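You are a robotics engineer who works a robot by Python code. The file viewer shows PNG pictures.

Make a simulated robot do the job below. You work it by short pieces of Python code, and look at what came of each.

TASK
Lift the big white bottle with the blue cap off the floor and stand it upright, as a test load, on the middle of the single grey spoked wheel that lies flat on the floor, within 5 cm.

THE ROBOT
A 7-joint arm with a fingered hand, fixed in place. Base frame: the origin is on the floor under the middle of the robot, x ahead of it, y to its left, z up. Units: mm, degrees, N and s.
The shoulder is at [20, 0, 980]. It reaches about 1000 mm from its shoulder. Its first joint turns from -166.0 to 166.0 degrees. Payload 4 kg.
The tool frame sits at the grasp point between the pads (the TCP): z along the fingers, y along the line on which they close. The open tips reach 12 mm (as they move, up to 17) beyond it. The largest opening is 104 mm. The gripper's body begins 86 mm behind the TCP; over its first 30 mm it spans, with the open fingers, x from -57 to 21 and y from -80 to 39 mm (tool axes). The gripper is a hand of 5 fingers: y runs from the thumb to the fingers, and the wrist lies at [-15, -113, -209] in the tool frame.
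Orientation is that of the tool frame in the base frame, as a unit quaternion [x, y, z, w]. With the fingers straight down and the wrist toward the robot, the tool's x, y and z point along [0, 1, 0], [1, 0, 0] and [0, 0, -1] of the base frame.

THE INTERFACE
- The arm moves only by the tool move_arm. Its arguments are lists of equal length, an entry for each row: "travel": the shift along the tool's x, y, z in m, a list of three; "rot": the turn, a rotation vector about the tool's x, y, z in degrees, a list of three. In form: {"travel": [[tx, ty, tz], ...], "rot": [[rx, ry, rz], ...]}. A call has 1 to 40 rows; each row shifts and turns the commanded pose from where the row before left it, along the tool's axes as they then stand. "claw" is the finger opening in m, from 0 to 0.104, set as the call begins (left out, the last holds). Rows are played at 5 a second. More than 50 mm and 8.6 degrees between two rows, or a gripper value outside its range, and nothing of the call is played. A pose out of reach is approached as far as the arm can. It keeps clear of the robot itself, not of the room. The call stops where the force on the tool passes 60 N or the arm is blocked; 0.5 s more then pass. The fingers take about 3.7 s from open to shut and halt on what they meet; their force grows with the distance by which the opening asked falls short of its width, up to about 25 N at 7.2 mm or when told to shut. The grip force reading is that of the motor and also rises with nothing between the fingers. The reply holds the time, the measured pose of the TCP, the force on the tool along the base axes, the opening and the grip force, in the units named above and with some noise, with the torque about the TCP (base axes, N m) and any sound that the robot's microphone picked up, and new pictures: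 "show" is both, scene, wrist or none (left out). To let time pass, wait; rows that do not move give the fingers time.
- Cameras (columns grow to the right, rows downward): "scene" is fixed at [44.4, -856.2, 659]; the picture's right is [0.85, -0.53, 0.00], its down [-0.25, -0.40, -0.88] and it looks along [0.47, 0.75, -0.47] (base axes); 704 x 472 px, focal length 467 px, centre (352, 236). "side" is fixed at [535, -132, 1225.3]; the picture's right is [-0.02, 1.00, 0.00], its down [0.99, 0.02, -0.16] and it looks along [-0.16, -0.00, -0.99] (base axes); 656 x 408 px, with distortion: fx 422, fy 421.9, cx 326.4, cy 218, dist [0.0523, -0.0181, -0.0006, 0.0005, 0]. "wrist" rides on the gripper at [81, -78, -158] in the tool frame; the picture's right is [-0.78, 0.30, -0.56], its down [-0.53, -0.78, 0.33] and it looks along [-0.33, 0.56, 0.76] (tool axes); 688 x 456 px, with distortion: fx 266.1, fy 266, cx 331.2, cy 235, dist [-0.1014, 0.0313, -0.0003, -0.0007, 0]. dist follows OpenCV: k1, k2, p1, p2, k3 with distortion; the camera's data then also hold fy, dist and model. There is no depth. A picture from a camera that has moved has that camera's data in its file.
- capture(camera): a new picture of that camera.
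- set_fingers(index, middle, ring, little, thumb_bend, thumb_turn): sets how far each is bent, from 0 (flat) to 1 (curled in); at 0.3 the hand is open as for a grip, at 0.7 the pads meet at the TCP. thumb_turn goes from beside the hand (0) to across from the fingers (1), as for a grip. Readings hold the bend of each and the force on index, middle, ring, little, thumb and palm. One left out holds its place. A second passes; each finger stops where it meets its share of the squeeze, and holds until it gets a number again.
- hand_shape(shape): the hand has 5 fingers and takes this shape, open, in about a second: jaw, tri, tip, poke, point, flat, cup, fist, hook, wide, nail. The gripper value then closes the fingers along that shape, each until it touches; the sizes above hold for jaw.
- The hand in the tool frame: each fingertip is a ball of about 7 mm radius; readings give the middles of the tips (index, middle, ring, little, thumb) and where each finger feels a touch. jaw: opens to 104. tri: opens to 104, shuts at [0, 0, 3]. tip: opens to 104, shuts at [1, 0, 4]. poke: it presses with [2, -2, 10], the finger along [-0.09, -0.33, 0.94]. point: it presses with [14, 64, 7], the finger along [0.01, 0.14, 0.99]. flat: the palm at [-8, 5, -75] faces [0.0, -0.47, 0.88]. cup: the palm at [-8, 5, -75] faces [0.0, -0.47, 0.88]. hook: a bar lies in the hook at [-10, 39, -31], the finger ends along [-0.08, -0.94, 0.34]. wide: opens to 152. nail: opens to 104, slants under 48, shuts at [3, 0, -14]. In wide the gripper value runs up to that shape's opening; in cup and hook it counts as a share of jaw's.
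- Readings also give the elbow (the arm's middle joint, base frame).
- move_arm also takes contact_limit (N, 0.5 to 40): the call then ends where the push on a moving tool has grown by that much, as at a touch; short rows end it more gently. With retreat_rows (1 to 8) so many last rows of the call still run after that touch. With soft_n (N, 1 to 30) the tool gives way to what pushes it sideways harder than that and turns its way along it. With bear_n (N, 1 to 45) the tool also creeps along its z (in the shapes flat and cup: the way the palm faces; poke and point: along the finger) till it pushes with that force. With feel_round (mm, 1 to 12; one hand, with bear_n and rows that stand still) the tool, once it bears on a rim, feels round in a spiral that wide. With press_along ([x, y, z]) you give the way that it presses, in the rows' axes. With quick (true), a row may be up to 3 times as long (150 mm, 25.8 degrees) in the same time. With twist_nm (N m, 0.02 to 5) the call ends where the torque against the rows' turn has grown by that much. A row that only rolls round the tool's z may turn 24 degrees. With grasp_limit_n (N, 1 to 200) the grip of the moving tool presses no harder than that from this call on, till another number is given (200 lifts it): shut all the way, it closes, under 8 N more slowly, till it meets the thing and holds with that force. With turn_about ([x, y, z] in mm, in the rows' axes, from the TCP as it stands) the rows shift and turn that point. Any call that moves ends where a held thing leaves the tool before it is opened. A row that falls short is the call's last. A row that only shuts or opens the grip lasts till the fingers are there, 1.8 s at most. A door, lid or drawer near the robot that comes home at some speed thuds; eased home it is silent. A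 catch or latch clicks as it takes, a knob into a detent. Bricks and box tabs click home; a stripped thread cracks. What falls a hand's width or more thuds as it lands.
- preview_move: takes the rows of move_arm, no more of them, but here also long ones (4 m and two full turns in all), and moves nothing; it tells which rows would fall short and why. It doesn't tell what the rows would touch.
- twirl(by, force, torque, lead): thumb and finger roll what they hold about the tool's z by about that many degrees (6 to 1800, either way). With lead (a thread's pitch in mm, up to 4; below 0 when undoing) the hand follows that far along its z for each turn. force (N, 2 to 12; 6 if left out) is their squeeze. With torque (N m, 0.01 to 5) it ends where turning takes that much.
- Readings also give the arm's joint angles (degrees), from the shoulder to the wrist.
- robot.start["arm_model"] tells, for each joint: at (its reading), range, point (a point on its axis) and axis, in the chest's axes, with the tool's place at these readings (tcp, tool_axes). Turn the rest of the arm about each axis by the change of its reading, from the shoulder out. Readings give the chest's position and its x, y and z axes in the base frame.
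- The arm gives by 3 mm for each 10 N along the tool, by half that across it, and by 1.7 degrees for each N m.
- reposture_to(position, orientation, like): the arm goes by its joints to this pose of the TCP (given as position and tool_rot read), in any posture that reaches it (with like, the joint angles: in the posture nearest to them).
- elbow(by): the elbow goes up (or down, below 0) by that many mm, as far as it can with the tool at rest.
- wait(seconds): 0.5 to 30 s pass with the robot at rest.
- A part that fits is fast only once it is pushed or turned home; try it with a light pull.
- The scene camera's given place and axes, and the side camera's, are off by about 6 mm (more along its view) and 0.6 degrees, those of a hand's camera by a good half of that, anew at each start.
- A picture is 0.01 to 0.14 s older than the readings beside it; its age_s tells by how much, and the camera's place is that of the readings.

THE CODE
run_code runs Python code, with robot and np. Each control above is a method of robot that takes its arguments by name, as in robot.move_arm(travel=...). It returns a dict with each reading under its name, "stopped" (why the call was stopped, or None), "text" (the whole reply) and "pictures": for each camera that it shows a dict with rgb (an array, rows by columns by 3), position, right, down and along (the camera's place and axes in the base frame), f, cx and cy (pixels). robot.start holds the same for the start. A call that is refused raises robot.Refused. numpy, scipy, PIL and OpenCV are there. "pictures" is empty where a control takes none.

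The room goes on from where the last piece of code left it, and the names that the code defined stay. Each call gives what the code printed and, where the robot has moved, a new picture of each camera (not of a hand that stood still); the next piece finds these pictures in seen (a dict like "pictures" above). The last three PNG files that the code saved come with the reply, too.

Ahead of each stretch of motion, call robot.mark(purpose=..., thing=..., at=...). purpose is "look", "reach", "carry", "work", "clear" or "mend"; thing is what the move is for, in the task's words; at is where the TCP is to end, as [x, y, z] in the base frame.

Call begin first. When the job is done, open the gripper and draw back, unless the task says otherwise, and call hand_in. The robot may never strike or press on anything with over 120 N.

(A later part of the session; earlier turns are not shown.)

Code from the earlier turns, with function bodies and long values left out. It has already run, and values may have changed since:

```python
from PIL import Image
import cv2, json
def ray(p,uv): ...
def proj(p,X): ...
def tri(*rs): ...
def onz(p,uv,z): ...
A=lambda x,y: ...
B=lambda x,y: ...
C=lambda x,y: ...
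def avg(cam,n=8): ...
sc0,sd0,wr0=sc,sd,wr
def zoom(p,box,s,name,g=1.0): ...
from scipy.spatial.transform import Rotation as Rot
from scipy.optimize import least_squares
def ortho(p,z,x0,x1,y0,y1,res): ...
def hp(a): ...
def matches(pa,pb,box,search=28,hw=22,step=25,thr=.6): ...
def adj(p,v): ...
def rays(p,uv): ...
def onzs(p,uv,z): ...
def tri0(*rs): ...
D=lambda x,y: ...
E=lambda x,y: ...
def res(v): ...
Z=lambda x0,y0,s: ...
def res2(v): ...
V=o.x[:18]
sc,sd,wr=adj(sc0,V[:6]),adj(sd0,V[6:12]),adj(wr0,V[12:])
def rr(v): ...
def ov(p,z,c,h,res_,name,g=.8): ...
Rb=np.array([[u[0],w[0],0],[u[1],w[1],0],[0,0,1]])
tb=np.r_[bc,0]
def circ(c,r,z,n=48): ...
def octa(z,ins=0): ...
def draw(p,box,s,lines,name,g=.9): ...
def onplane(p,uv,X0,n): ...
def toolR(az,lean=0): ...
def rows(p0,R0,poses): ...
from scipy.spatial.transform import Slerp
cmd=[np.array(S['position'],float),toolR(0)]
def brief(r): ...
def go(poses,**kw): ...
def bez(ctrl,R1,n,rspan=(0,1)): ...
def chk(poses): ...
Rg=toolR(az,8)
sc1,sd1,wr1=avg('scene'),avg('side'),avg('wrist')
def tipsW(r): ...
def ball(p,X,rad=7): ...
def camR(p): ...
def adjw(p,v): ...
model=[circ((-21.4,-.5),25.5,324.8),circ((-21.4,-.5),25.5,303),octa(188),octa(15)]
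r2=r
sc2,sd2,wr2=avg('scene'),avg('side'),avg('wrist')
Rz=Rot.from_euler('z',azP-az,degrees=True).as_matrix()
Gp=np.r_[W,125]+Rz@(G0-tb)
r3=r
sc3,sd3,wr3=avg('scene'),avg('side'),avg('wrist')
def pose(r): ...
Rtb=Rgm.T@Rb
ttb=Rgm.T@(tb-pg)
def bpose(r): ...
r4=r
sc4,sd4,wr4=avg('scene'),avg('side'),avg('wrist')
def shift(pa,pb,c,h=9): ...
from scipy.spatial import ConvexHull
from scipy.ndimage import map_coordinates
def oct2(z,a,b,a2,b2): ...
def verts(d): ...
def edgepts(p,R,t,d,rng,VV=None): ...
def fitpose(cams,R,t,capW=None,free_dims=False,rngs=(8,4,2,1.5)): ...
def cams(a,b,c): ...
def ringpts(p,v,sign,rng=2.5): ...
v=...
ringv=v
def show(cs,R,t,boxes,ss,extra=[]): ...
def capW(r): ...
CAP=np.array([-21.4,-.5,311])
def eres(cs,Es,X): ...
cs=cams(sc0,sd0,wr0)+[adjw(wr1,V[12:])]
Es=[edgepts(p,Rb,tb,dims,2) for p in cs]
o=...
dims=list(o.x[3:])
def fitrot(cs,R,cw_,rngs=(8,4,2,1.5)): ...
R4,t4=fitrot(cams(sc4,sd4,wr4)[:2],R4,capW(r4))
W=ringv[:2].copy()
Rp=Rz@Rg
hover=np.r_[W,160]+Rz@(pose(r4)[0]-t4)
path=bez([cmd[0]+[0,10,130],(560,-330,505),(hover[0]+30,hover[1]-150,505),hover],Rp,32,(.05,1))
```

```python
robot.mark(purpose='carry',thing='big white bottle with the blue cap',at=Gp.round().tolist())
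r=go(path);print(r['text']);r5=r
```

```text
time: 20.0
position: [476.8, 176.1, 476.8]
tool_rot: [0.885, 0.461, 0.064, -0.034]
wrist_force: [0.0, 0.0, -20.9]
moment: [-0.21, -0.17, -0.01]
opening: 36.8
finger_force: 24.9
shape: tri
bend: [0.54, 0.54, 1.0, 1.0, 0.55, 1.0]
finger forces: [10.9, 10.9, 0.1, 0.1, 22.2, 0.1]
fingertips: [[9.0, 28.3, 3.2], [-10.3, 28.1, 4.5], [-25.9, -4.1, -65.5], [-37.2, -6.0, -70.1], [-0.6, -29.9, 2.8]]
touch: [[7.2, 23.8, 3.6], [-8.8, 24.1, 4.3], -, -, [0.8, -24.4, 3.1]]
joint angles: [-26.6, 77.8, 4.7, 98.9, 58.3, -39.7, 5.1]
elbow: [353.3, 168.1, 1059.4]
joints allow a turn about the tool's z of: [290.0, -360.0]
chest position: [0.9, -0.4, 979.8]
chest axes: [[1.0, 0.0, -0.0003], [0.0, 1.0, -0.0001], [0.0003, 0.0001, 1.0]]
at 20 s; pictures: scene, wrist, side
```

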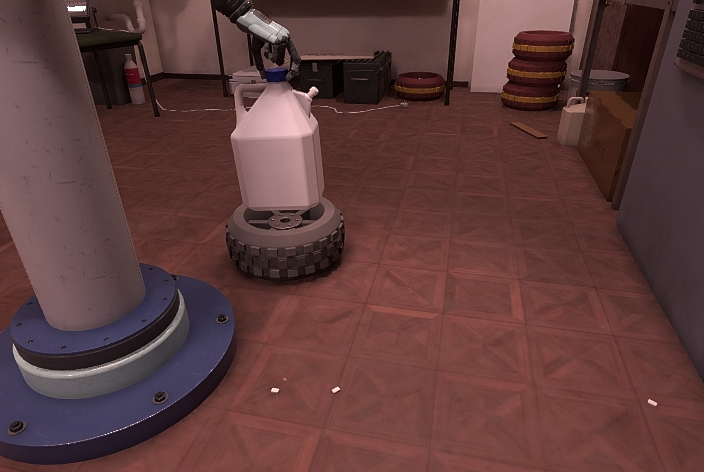

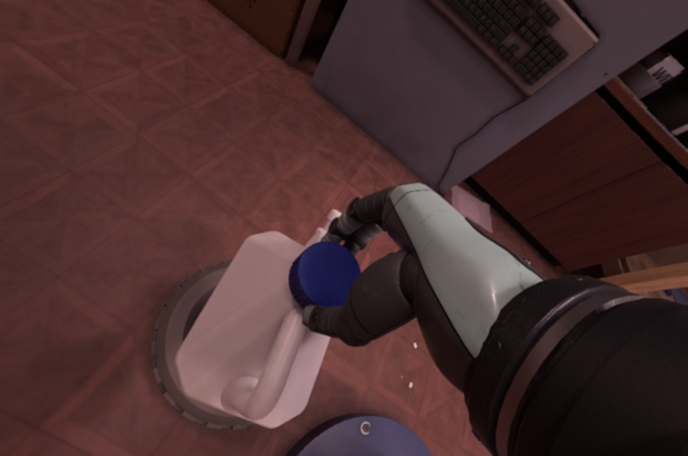

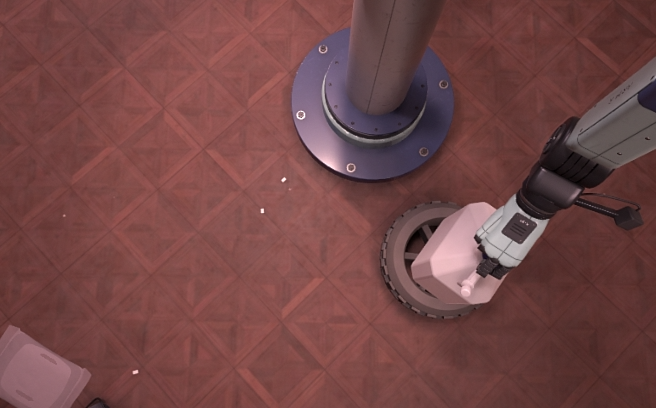

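```python
sc5,sd5,wr5=avg('scene'),avg('side'),avg('wrist')
print(robot.capture(camera='scene')['text'])
c5=cams(sc5,sd5,wr5)
R5,t5=fitrot(c5[:2],Rz@R4,capW(r5),(3,2,1.5))
print(capW(r5))
_=fitpose(c5[:2],R5,t5,rngs=(2,1.5))
RING=[circ(W,ringv[3],ringv[2])]
show(c5[:2],R5,t5,[(205,55,365,255),(375,190,525,330)],[6,7],RING)
zoom(sc5,(220,165,350,255),9,'c.png',.7)
```

```text
taken
n [71, 69] med 0.26 base [468.5 176.  160.1] axis deg [-1.64  2.24] own [ 2.63 -0.88] yaw 144.8
[477.39229055 176.26798328 471.70250685]
n [71, 68] med 0.23 base [468.3 175.5 158.9] axis deg [-1.39  2.73] yaw 144.8 cap [478.5 178.5 470.4] [98.6 71.4 71.7 47.4 16.3]
at 20 s; pictures: a.png, b.png, c.png
```

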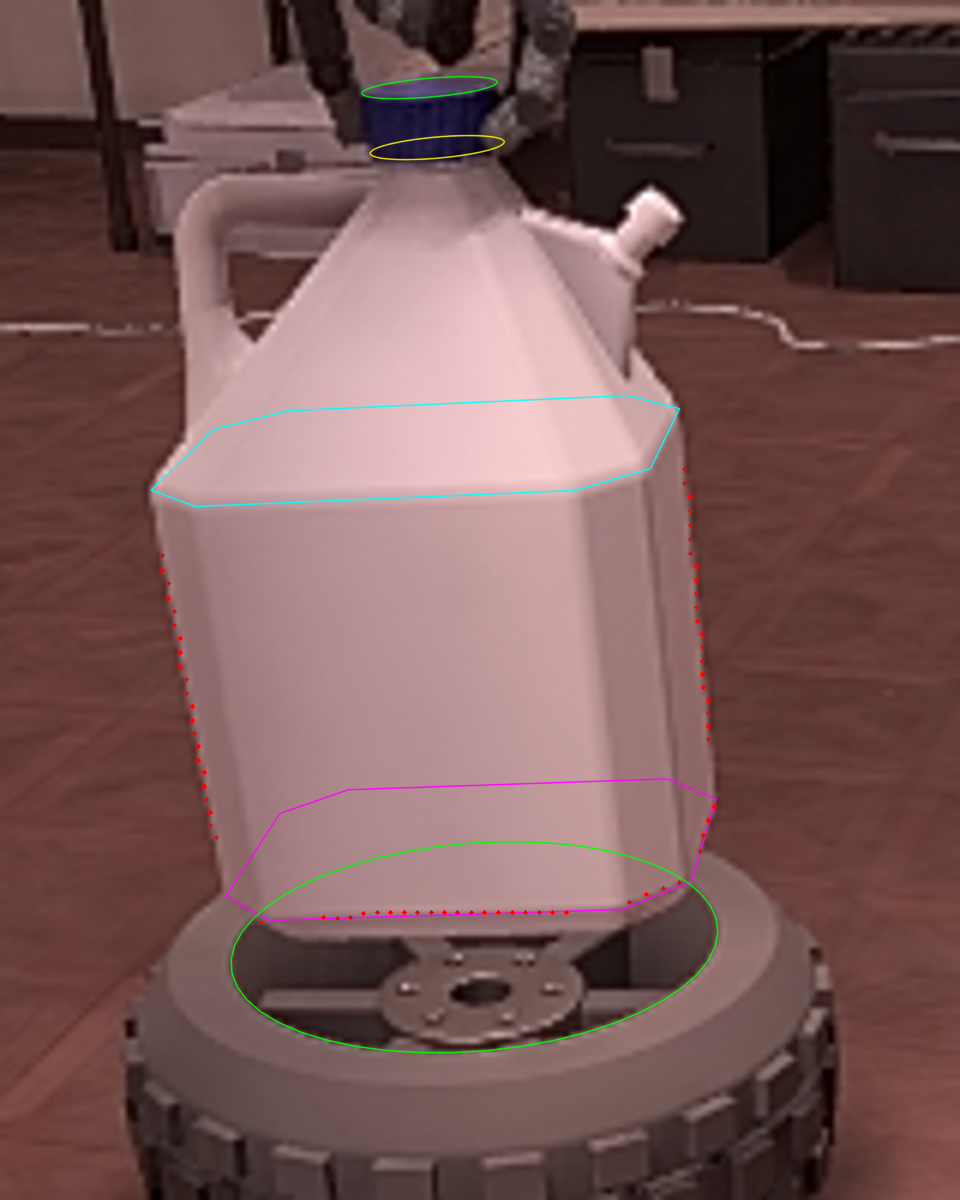

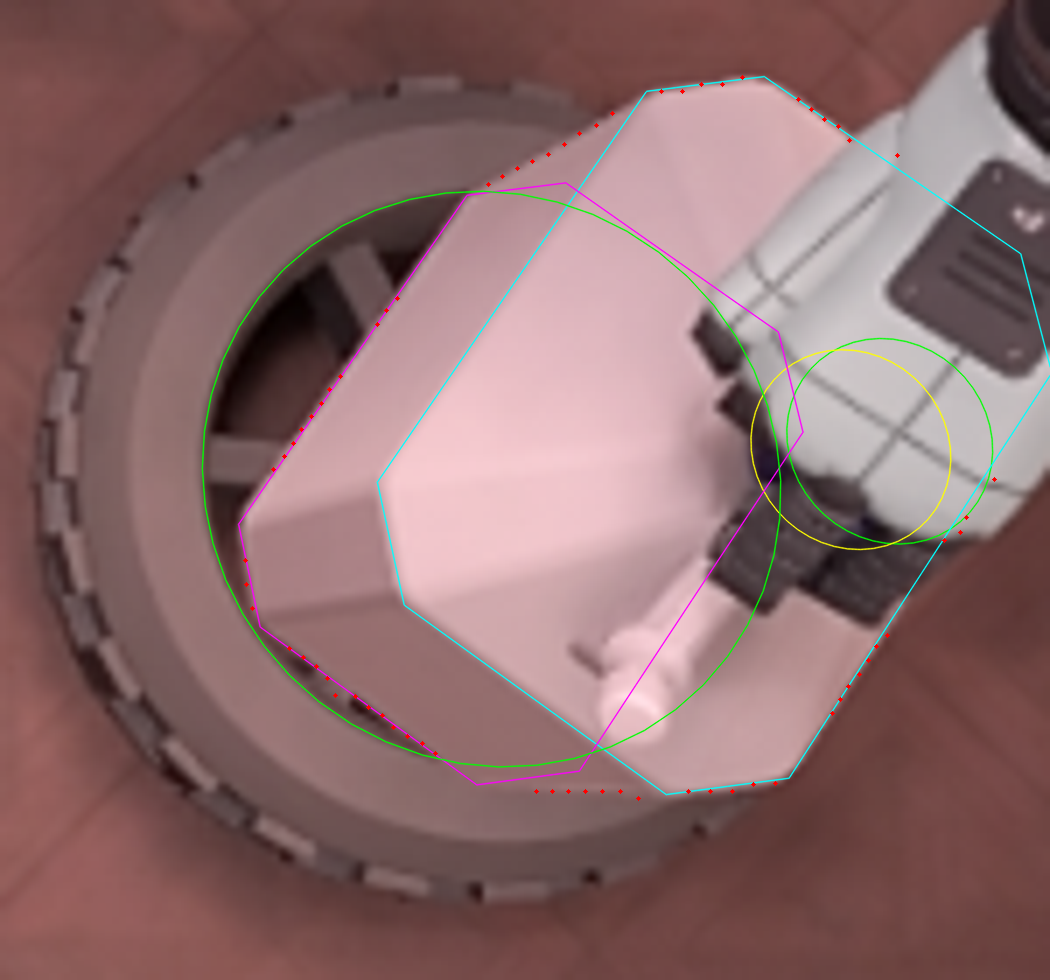

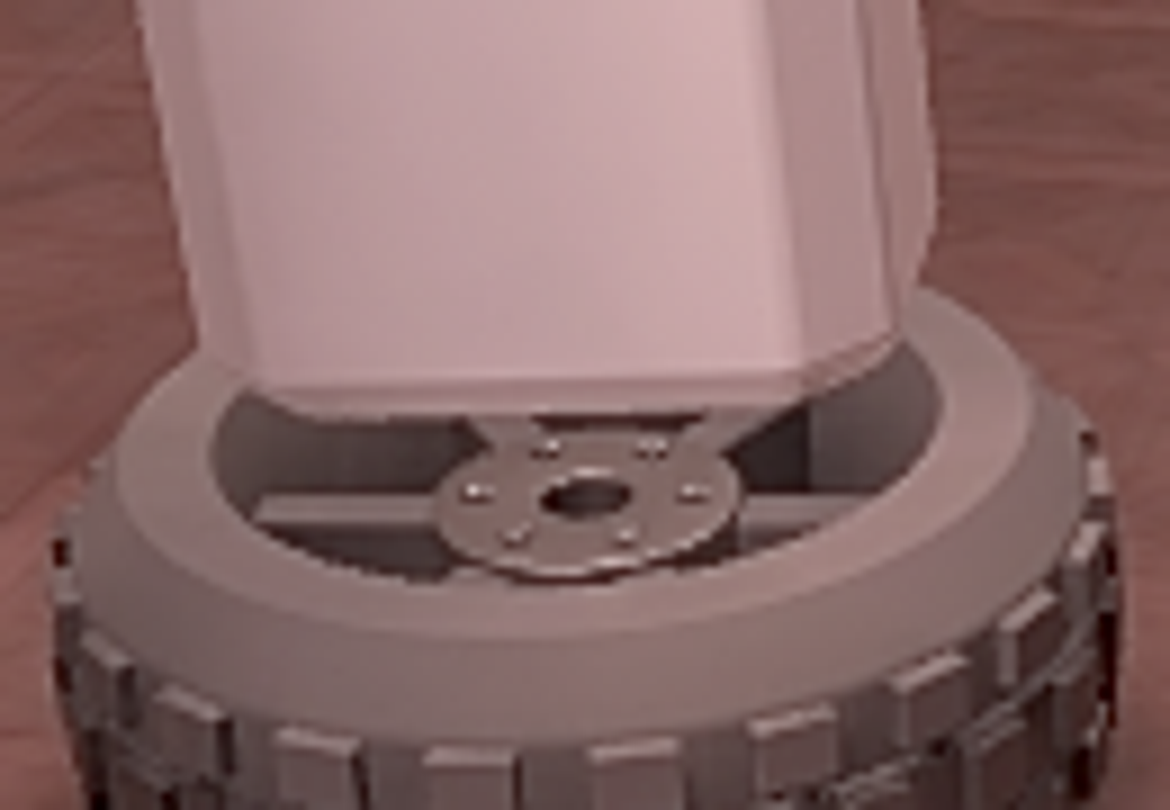

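```python
yaw=np.arctan2(R5[1,0],R5[0,0]);Rup=Rot.from_euler('z',yaw).as_matrix()
d=-(3.7*Rup[:,0]-1.5*Rup[:,1])
Rl=Rot.from_rotvec(np.radians(np.cross([0,0,1],d))).as_matrix()@Rp
capT=np.r_[W,136]+Rup@CAP
off=Rp.T@(capW(r5)-cmd[0])
tgt=capT-Rl@off
print(capT,tgt)
robot.mark(purpose='carry',thing='big white bottle with the blue cap',at=(tgt-[0,0,17]).round().tolist())
r=go(bez([tgt],Rl,7));print(r['text']);r6=r
```

```text
[482.04083523 166.08601131 447.        ] [479.97093234 165.04943959 451.94537193]
time: 23.1
position: [479.3, 165.1, 453.5]
tool_rot: [0.884, 0.459, 0.058, -0.065]
wrist_force: [0.5, 0.0, -20.9]
moment: [-0.31, -0.35, -0.01]
opening: 36.6
finger_force: 24.8
shape: tri
bend: [0.54, 0.54, 1.0, 1.0, 0.58, 1.0]
finger forces: [11.0, 12.2, 0.1, 0.0, 22.8, 0.1]
fingertips: [[9.0, 28.3, 3.2], [-10.3, 28.1, 4.5], [-25.9, -4.1, -65.5], [-37.2, -6.0, -70.1], [-1.1, -29.9, 3.1]]
touch: [[8.1, 23.6, 4.2], [-9.1, 24.6, 4.2], -, -, [0.3, -24.9, 3.0]]
joint angles: [-22.9, 80.7, 4.9, 96.6, 52.5, -36.3, 7.6]
elbow: [361.2, 147.4, 1043.4]
joints allow a turn about the tool's z of: [290.0, -360.0]
chest position: [0.9, -0.4, 979.8]
chest axes: [[1.0, 0.0, -0.0003], [0.0, 1.0, -0.0001], [0.0003, 0.0001, 1.0]]
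at 23 s; pictures: scene, wrist, side
```

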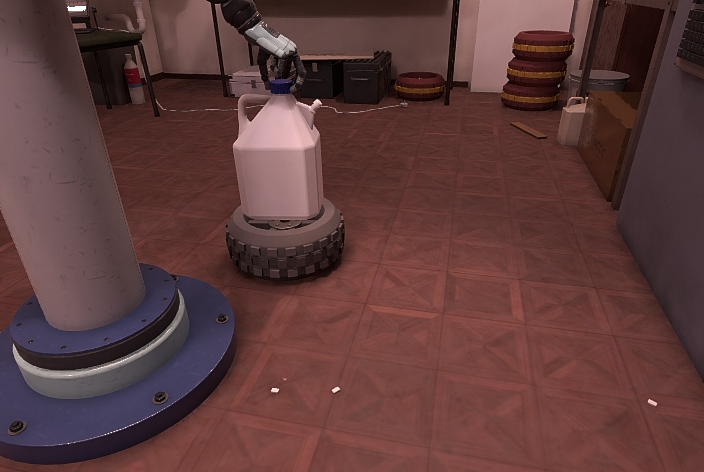

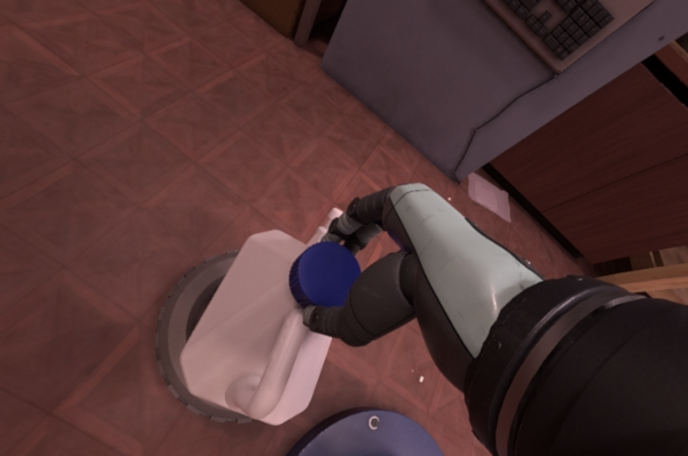

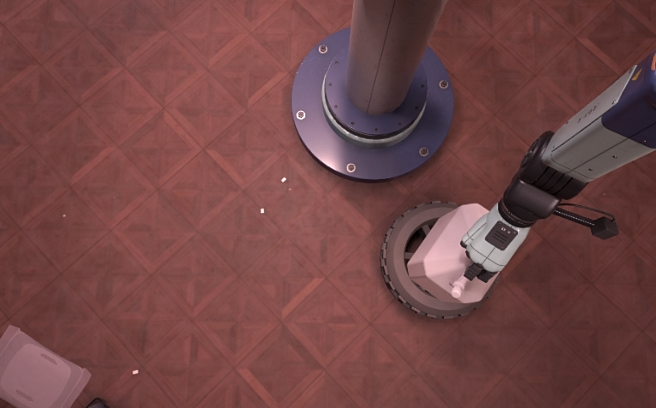

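```python
c6=cams(avg('scene'),avg('side'),avg('wrist'))
R6,t6=fitrot(c6[:2],Rup,capW(r6),(3,2,1.5))
print(capW(r6),W)
_=fitpose(c6[:2],R6,t6,rngs=(2,1.5))
show(c6[:2],R6,t6,[(205,55,365,255),(375,190,525,330)],[6,7],RING)
zoom(c6[0],(220,165,350,255),9,'c.png',.7)
```

```text
n [71, 69] med 0.28 base [463.  172.  137.2] axis deg [-0.23  0.92] own [ 0.71 -0.63] yaw 145.9
[479.75061001 165.4477734  448.39486648] [464.27578308 178.02807655]
n [71, 73] med 0.2 base [462.1 171.7 135.7] axis deg [0.33 1.3 ] yaw 145.7 cap [481.9 167.1 446.8] [98.6 71.4 71.7 47.4 16.3]
at 25 s; pictures: a.png, b.png, c.png
```

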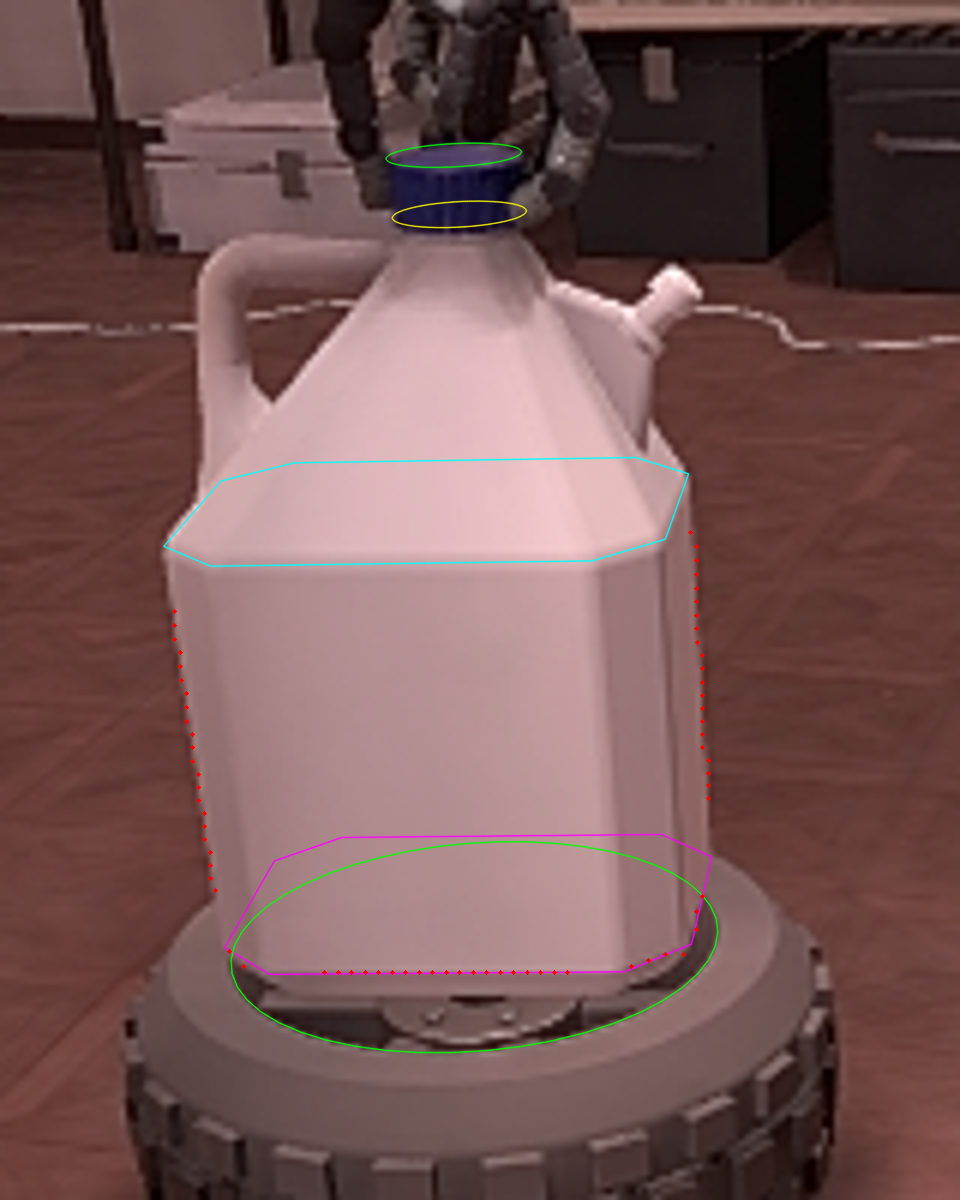

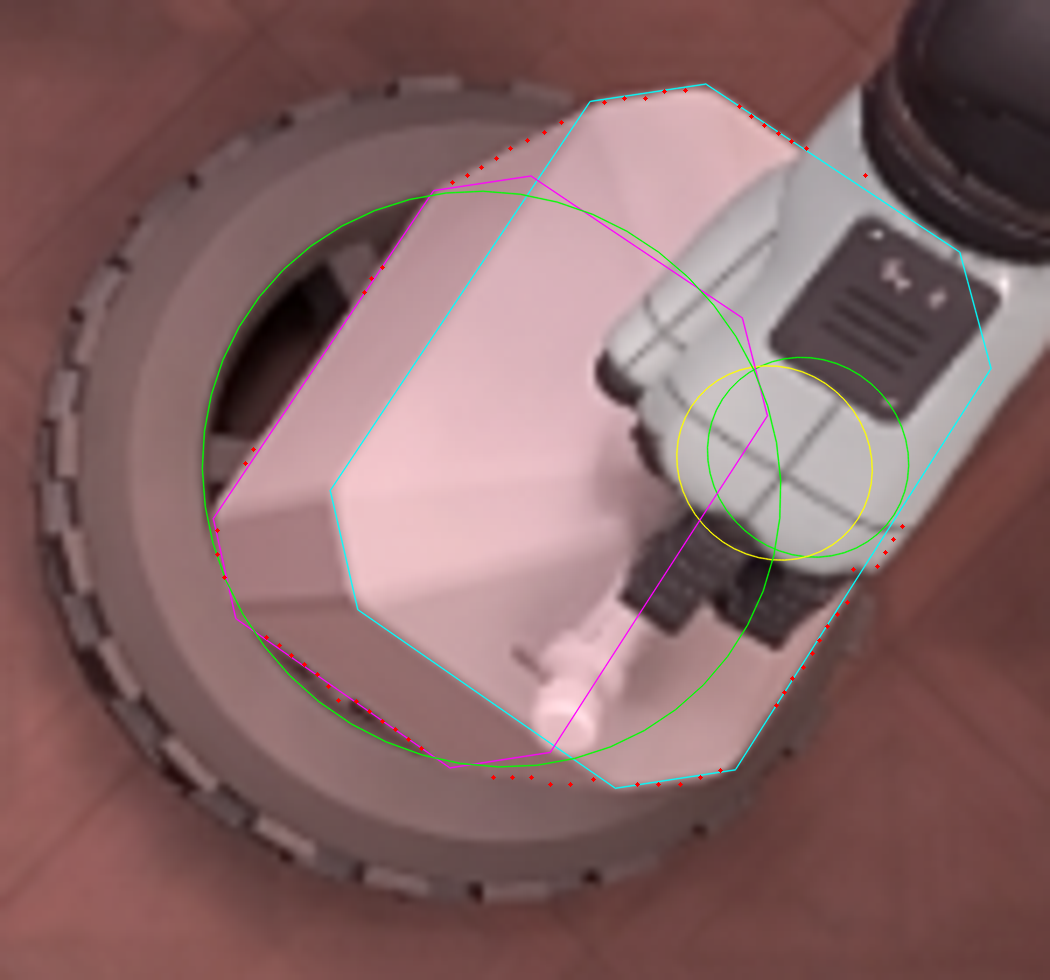

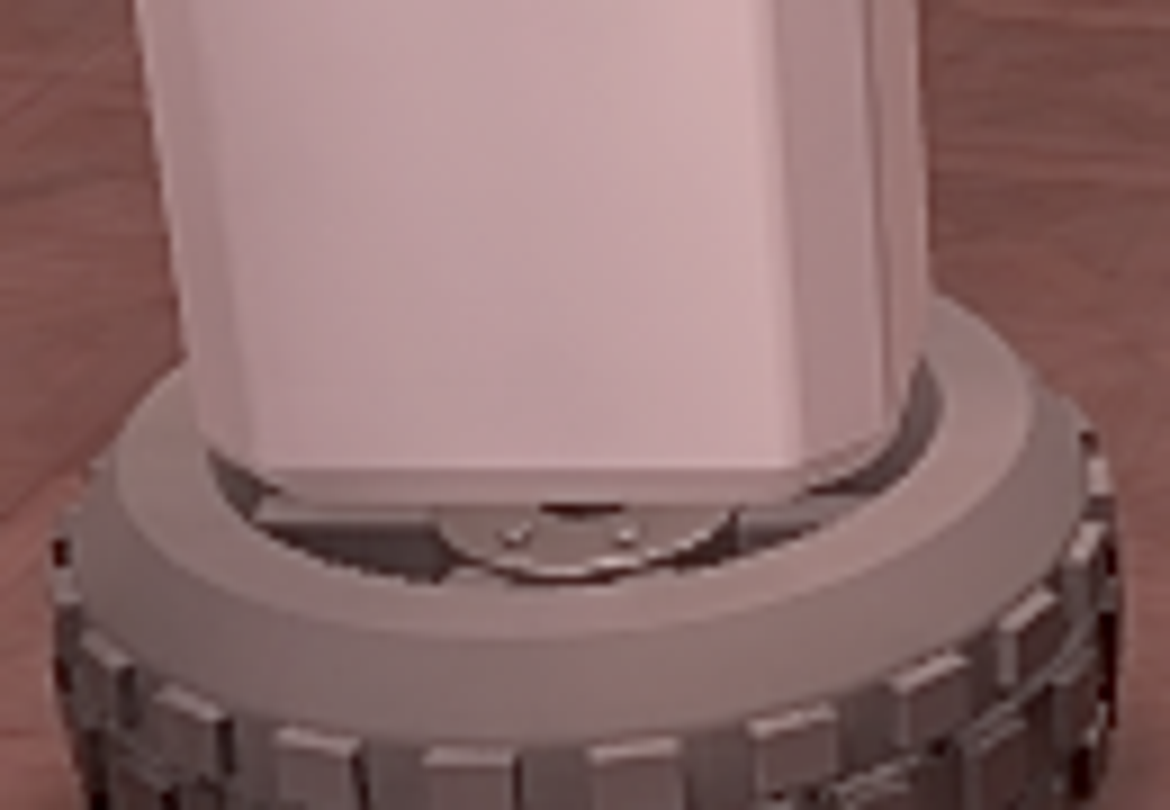

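```python
Rl2=Rot.from_rotvec(np.radians(np.cross([0,0,1],[-.2,-1.1,0]))).as_matrix()@Rl
sl=Slerp([0,1],Rot.from_matrix([Rl,Rl2]));p0=cmd[0].copy()
path=[]
for i,dz in enumerate(np.arange(2,33,2.)):
    s=min(1,(i+1)/4);path.append((p0+[1.2*s,2.0*s,-dz],sl(s).as_matrix()))
robot.mark(purpose='carry',thing='big white bottle with the blue cap',at=(p0+[1,2,-19]).round().tolist())
r=go(path,contact_limit=14);print(r['text']);r7=r
c7=cams(avg('scene'),avg('side'),avg('wrist'))
R7,t7=fitrot(c7[:2],Rup,capW(r7),(3,2,1.5))
print(capW(r7),W)
R7,t7,_=fitpose(c7[:2],R7,t7,rngs=(2,1.5))
show(c7[:2],R7,t7,[(205,55,365,255),(375,190,525,330)],[6,7],RING)
zoom(c7[0],(220,165,350,255),9,'c.png',.7)
```

```text
time: 27.9
position: [482.4, 167.5, 442.4]
tool_rot: [0.883, 0.458, 0.064, -0.076]
wrist_force: [0.7, -1.7, -15.9]
moment: [-0.34, -0.4, 0.01]
opening: 36.5
finger_force: 25.4
shape: tri
bend: [0.54, 0.55, 1.0, 1.0, 0.58, 1.0]
finger forces: [12.2, 14.0, 0.0, 0.0, 23.8, 0.1]
fingertips: [[9.0, 28.3, 3.2], [-10.0, 28.4, 2.9], [-25.9, -4.1, -65.5], [-37.2, -6.0, -70.1], [-1.1, -29.9, 3.1]]
touch: [[8.5, 24.7, 3.9], [-9.1, 23.1, 3.4], -, -, [-0.1, -26.3, 3.4]]
joint angles: [-21.8, 82.3, 5.5, 95.3, 49.7, -36.3, 9.6]
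elbow: [371.5, 140.4, 1031.0]
joints allow a turn about the tool's z of: [290.0, -360.0]
chest position: [0.8, -0.4, 979.8]
chest axes: [[1.0, 0.0, -0.0003], [0.0, 1.0, -0.0001], [0.0003, 0.0001, 1.0]]
stopped in row 10: the force on the tool changed by as much as was asked; the commanded pose now lies on the row's line, as far along as the tool got
n [70, 76] med 0.25 base [465.4 177.8 126.2] axis deg [-0.11  0.31] own [ 0.26 -0.19] yaw 146.0
[482.85253586 167.93839259 437.30500255] [464.27578308 178.02807655]
n [71, 76] med 0.15 base [465.5 177.6 125.1] axis deg [-0.19  0.74] yaw 145.8 cap [482.5 170.  436.3] [98.6 71.4 71.7 47.4 16.3]
at 28 s; pictures: scene, wrist, side, a.png, b.png, c.png
```

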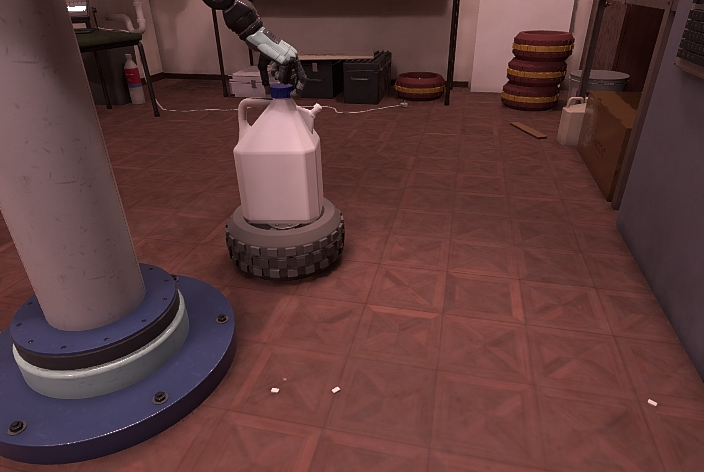

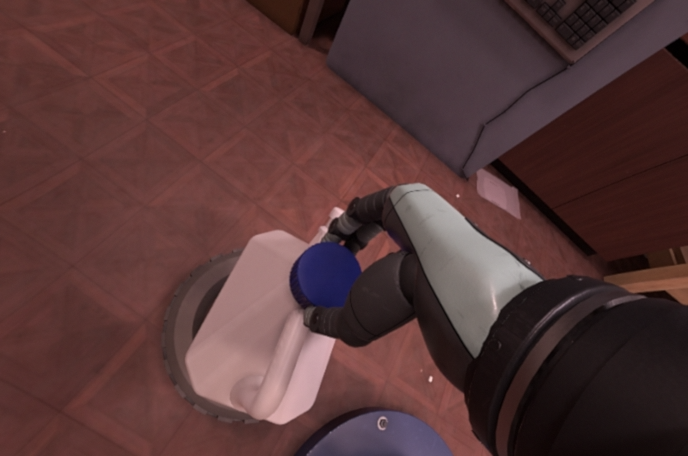

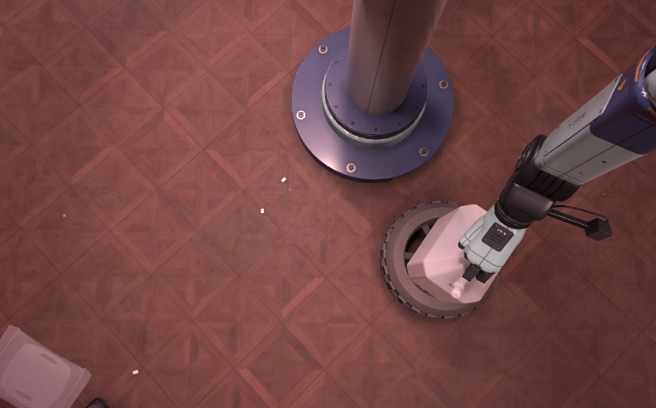

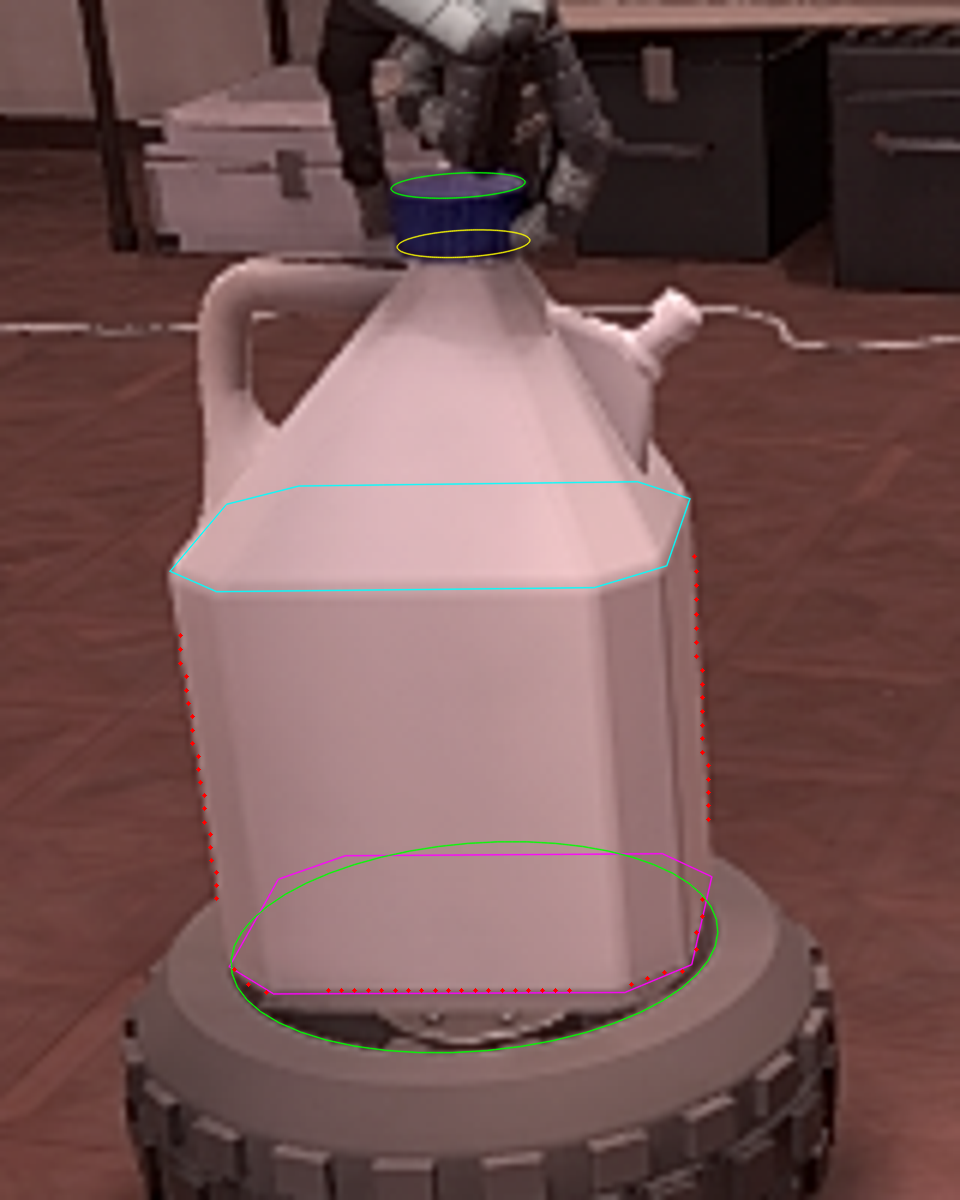

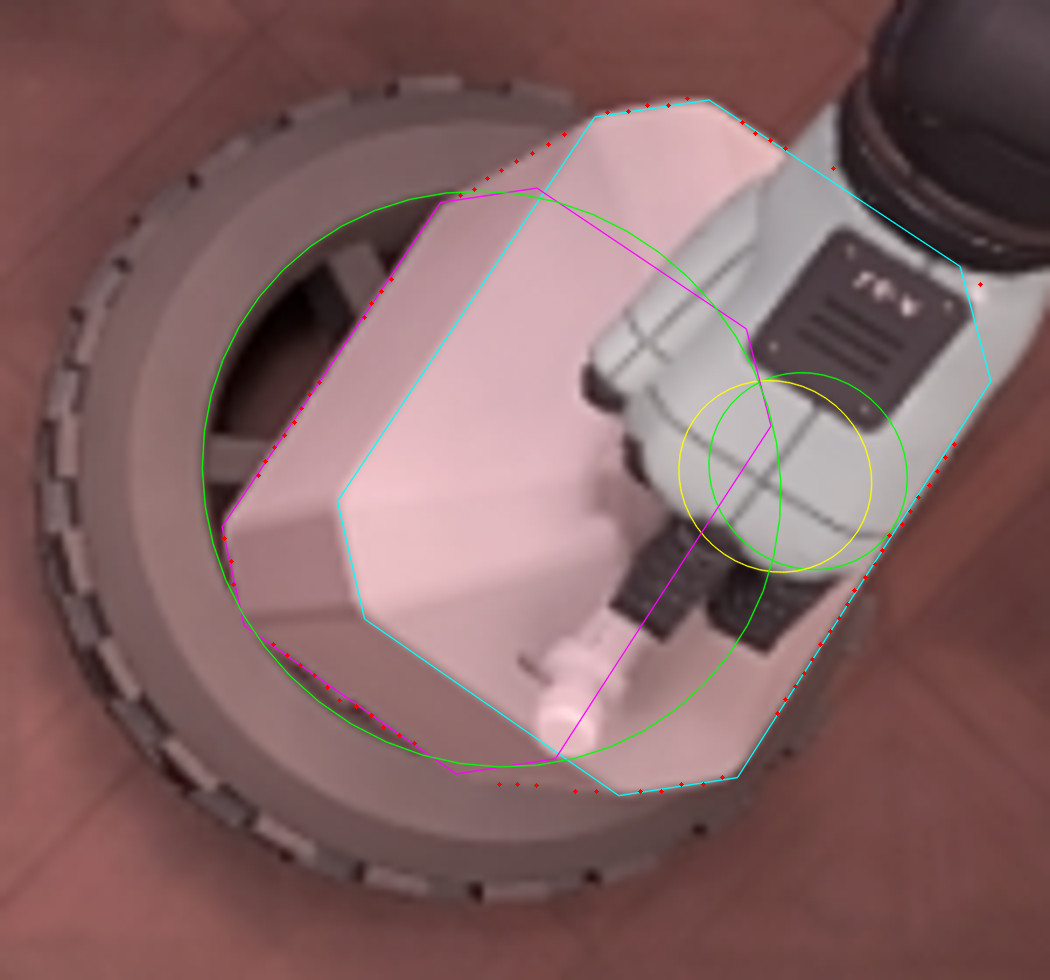

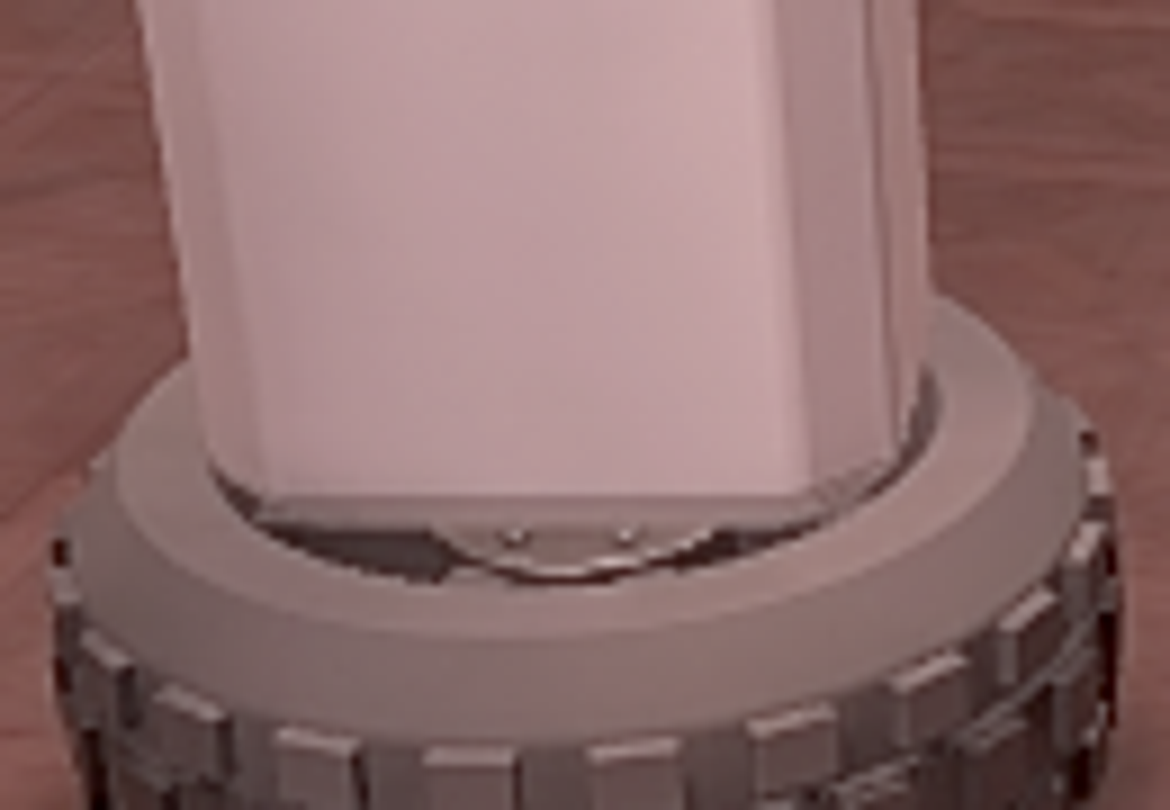

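```python
cmd[0]=np.array([p0[0]+1.2,p0[1]+2,r7['position'][2]]);cmd[1]=Rl2
Rr=Slerp([0,1],Rot.from_matrix([Rl2,Rp]))(.7).as_matrix()
e=cmd[0]+[0,-1,-5]
robot.mark(purpose='carry',thing='big white bottle with the blue cap',at=e.round().tolist())
r=go(bez([e],Rr,5)+[(e,Rr)]*2);print(r['text']);r8=r
c8=cams(avg('scene'),avg('side'),avg('wrist'))
R8,t8=fitrot(c8[:2],R7,capW(r8)+[0,0,1],(3,2,1.5))
R8,t8,_=fitpose(c8[:2],R8,t8,rngs=(2,1.5))
zoom(c8[0],(205,55,365,285),5,'c.png',.7)
```

```text
time: 29.4
position: [480.5, 168.2, 440.9]
tool_rot: [0.883, 0.462, 0.061, -0.051]
wrist_force: [-1.3, -0.1, -7.0]
mean force: [-1.71, 0.19, -7.02]
moment: [-0.08, -0.11, 0.02]
opening: 36.5
finger_force: 25.0
shape: tri
bend: [0.54, 0.55, 1.0, 1.0, 0.58, 1.0]
finger forces: [11.8, 11.7, 0.0, 0.0, 24.3, 0.1]
fingertips: [[9.2, 27.0, 3.3], [-9.5, 26.7, 3.1], [-25.9, -4.1, -65.5], [-37.2, -6.0, -70.1], [-1.1, -29.9, 3.1]]
touch: [[8.1, 23.9, 4.3], [-8.8, 22.8, 3.9], -, -, [0.7, -25.9, 3.2]]
joint angles: [-24.4, 82.8, 4.5, 94.7, 53.8, -37.9, 7.2]
elbow: [365.4, 157.9, 1027.0]
joints allow a turn about the tool's z of: [290.0, -360.0]
chest position: [0.7, -0.5, 979.8]
chest axes: [[1.0, 0.0, -0.0001], [0.0, 1.0, 0.0], [0.0001, 0.0, 1.0]]
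n [70, 74] med 0.23 base [466.2 177.6 125.5] axis deg [-0.58  0.45] own [ 0.74 -0.05] yaw 146.0
n [70, 72] med 0.19 base [465.6 176.8 125.2] axis deg [-0.3   0.92] yaw 145.8 cap [482.  170.2 436.4] [98.6 71.4 71.7 47.4 16.3]
at 29 s; pictures: scene, wrist, side, c.png
```

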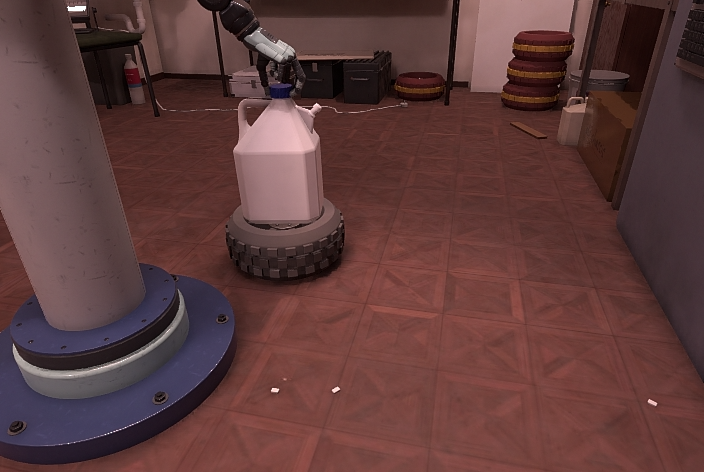

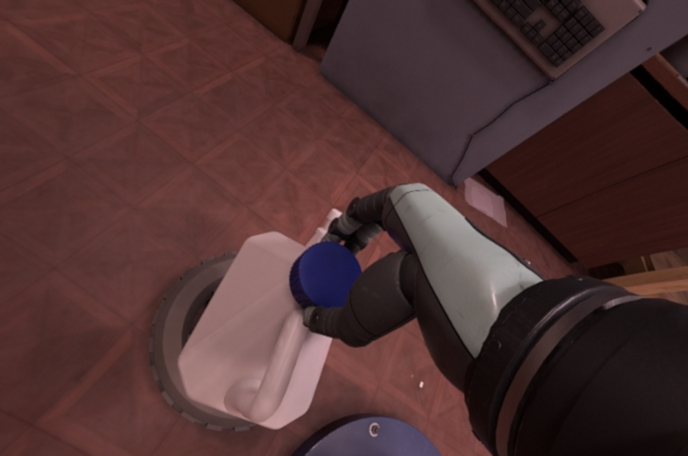

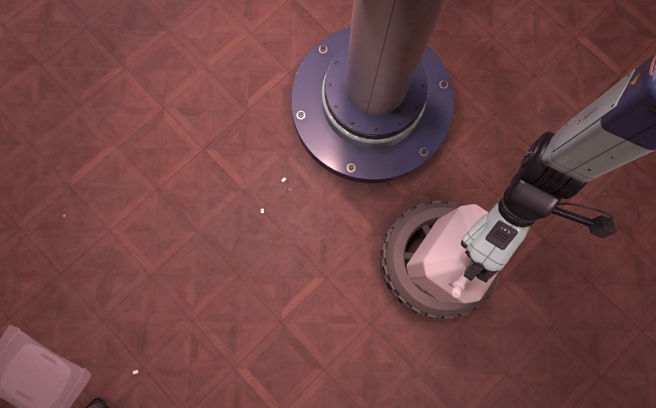

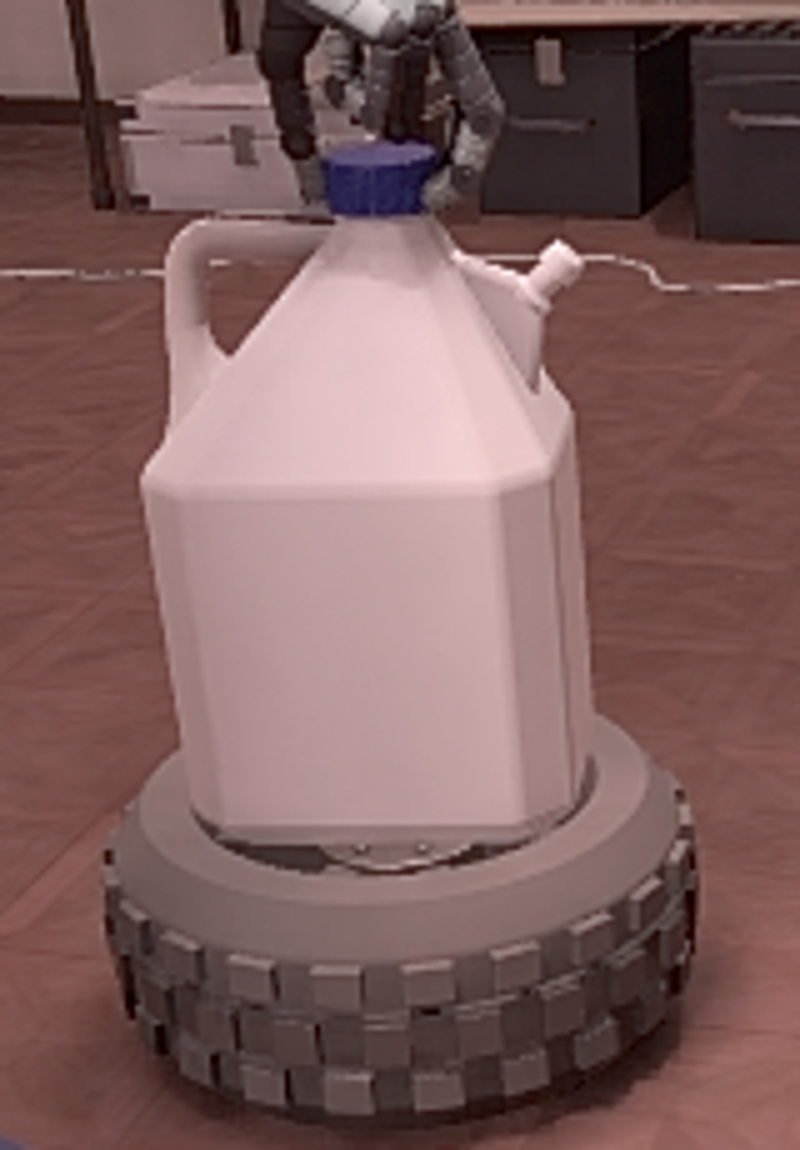

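```python
e=cmd[0]+[-.4,0,-3.2]
robot.mark(purpose='carry',thing='big white bottle with the blue cap',at=e.round().tolist())
r=go(bez([e],Rr,2)+[(e,Rr)]*2);print(r['text']);r9=r
f=np.array(r.get('mean force',r['wrist_force']))
if abs(f[2])<4 and np.linalg.norm(f[:2])<2.2:
    robot.mark(purpose='clear',thing='big white bottle with the blue cap',at=e.round().tolist())
    r=go([(e,Rr)],claw=0.066);print(r['text']);r10=r
c9=cams(avg('scene'),avg('side'),avg('wrist'))
R9,t9,_=fitpose(c9[:2],R8,t8,rngs=(3,2,1.5))
zoom(c9[0],(205,55,365,285),5,'c.png',.7)
```

```text
time: 30.3
position: [480.6, 167.9, 440.4]
tool_rot: [0.883, 0.462, 0.062, -0.051]
wrist_force: [-2.2, 1.5, 0.4]
mean force: [-2.74, 1.55, -0.3]
moment: [-0.04, -0.06, 0.06]
opening: 36.8
finger_force: 24.7
shape: tri
bend: [0.55, 0.55, 1.0, 1.0, 0.57, 1.0]
finger forces: [11.2, 11.4, 0.0, 0.0, 24.7, 0.1]
fingertips: [[9.2, 27.0, 3.3], [-9.5, 26.6, 3.4], [-25.9, -4.1, -65.5], [-38.0, -5.9, -71.1], [-1.1, -29.9, 3.1]]
touch: [[8.3, 23.5, 3.6], [-9.4, 22.3, 3.9], -, -, [0.7, -26.1, 3.5]]
joint angles: [-24.4, 82.9, 4.5, 94.7, 53.6, -38.0, 7.4]
elbow: [364.3, 154.3, 1026.3]
joints allow a turn about the tool's z of: [290.0, -360.0]
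chest position: [0.6, -0.5, 979.8]
chest axes: [[1.0, 0.0, 0.0], [0.0, 1.0, 0.0], [0.0, 0.0, 1.0]]
n [70, 74] med 0.15 base [465.5 176.8 125.2] axis deg [-0.28  0.94] yaw 145.8 cap [482.  170.3 436.4] [98.6 71.4 71.7 47.4 16.3]
at 30 s; pictures: scene, wrist, side, c.png
```

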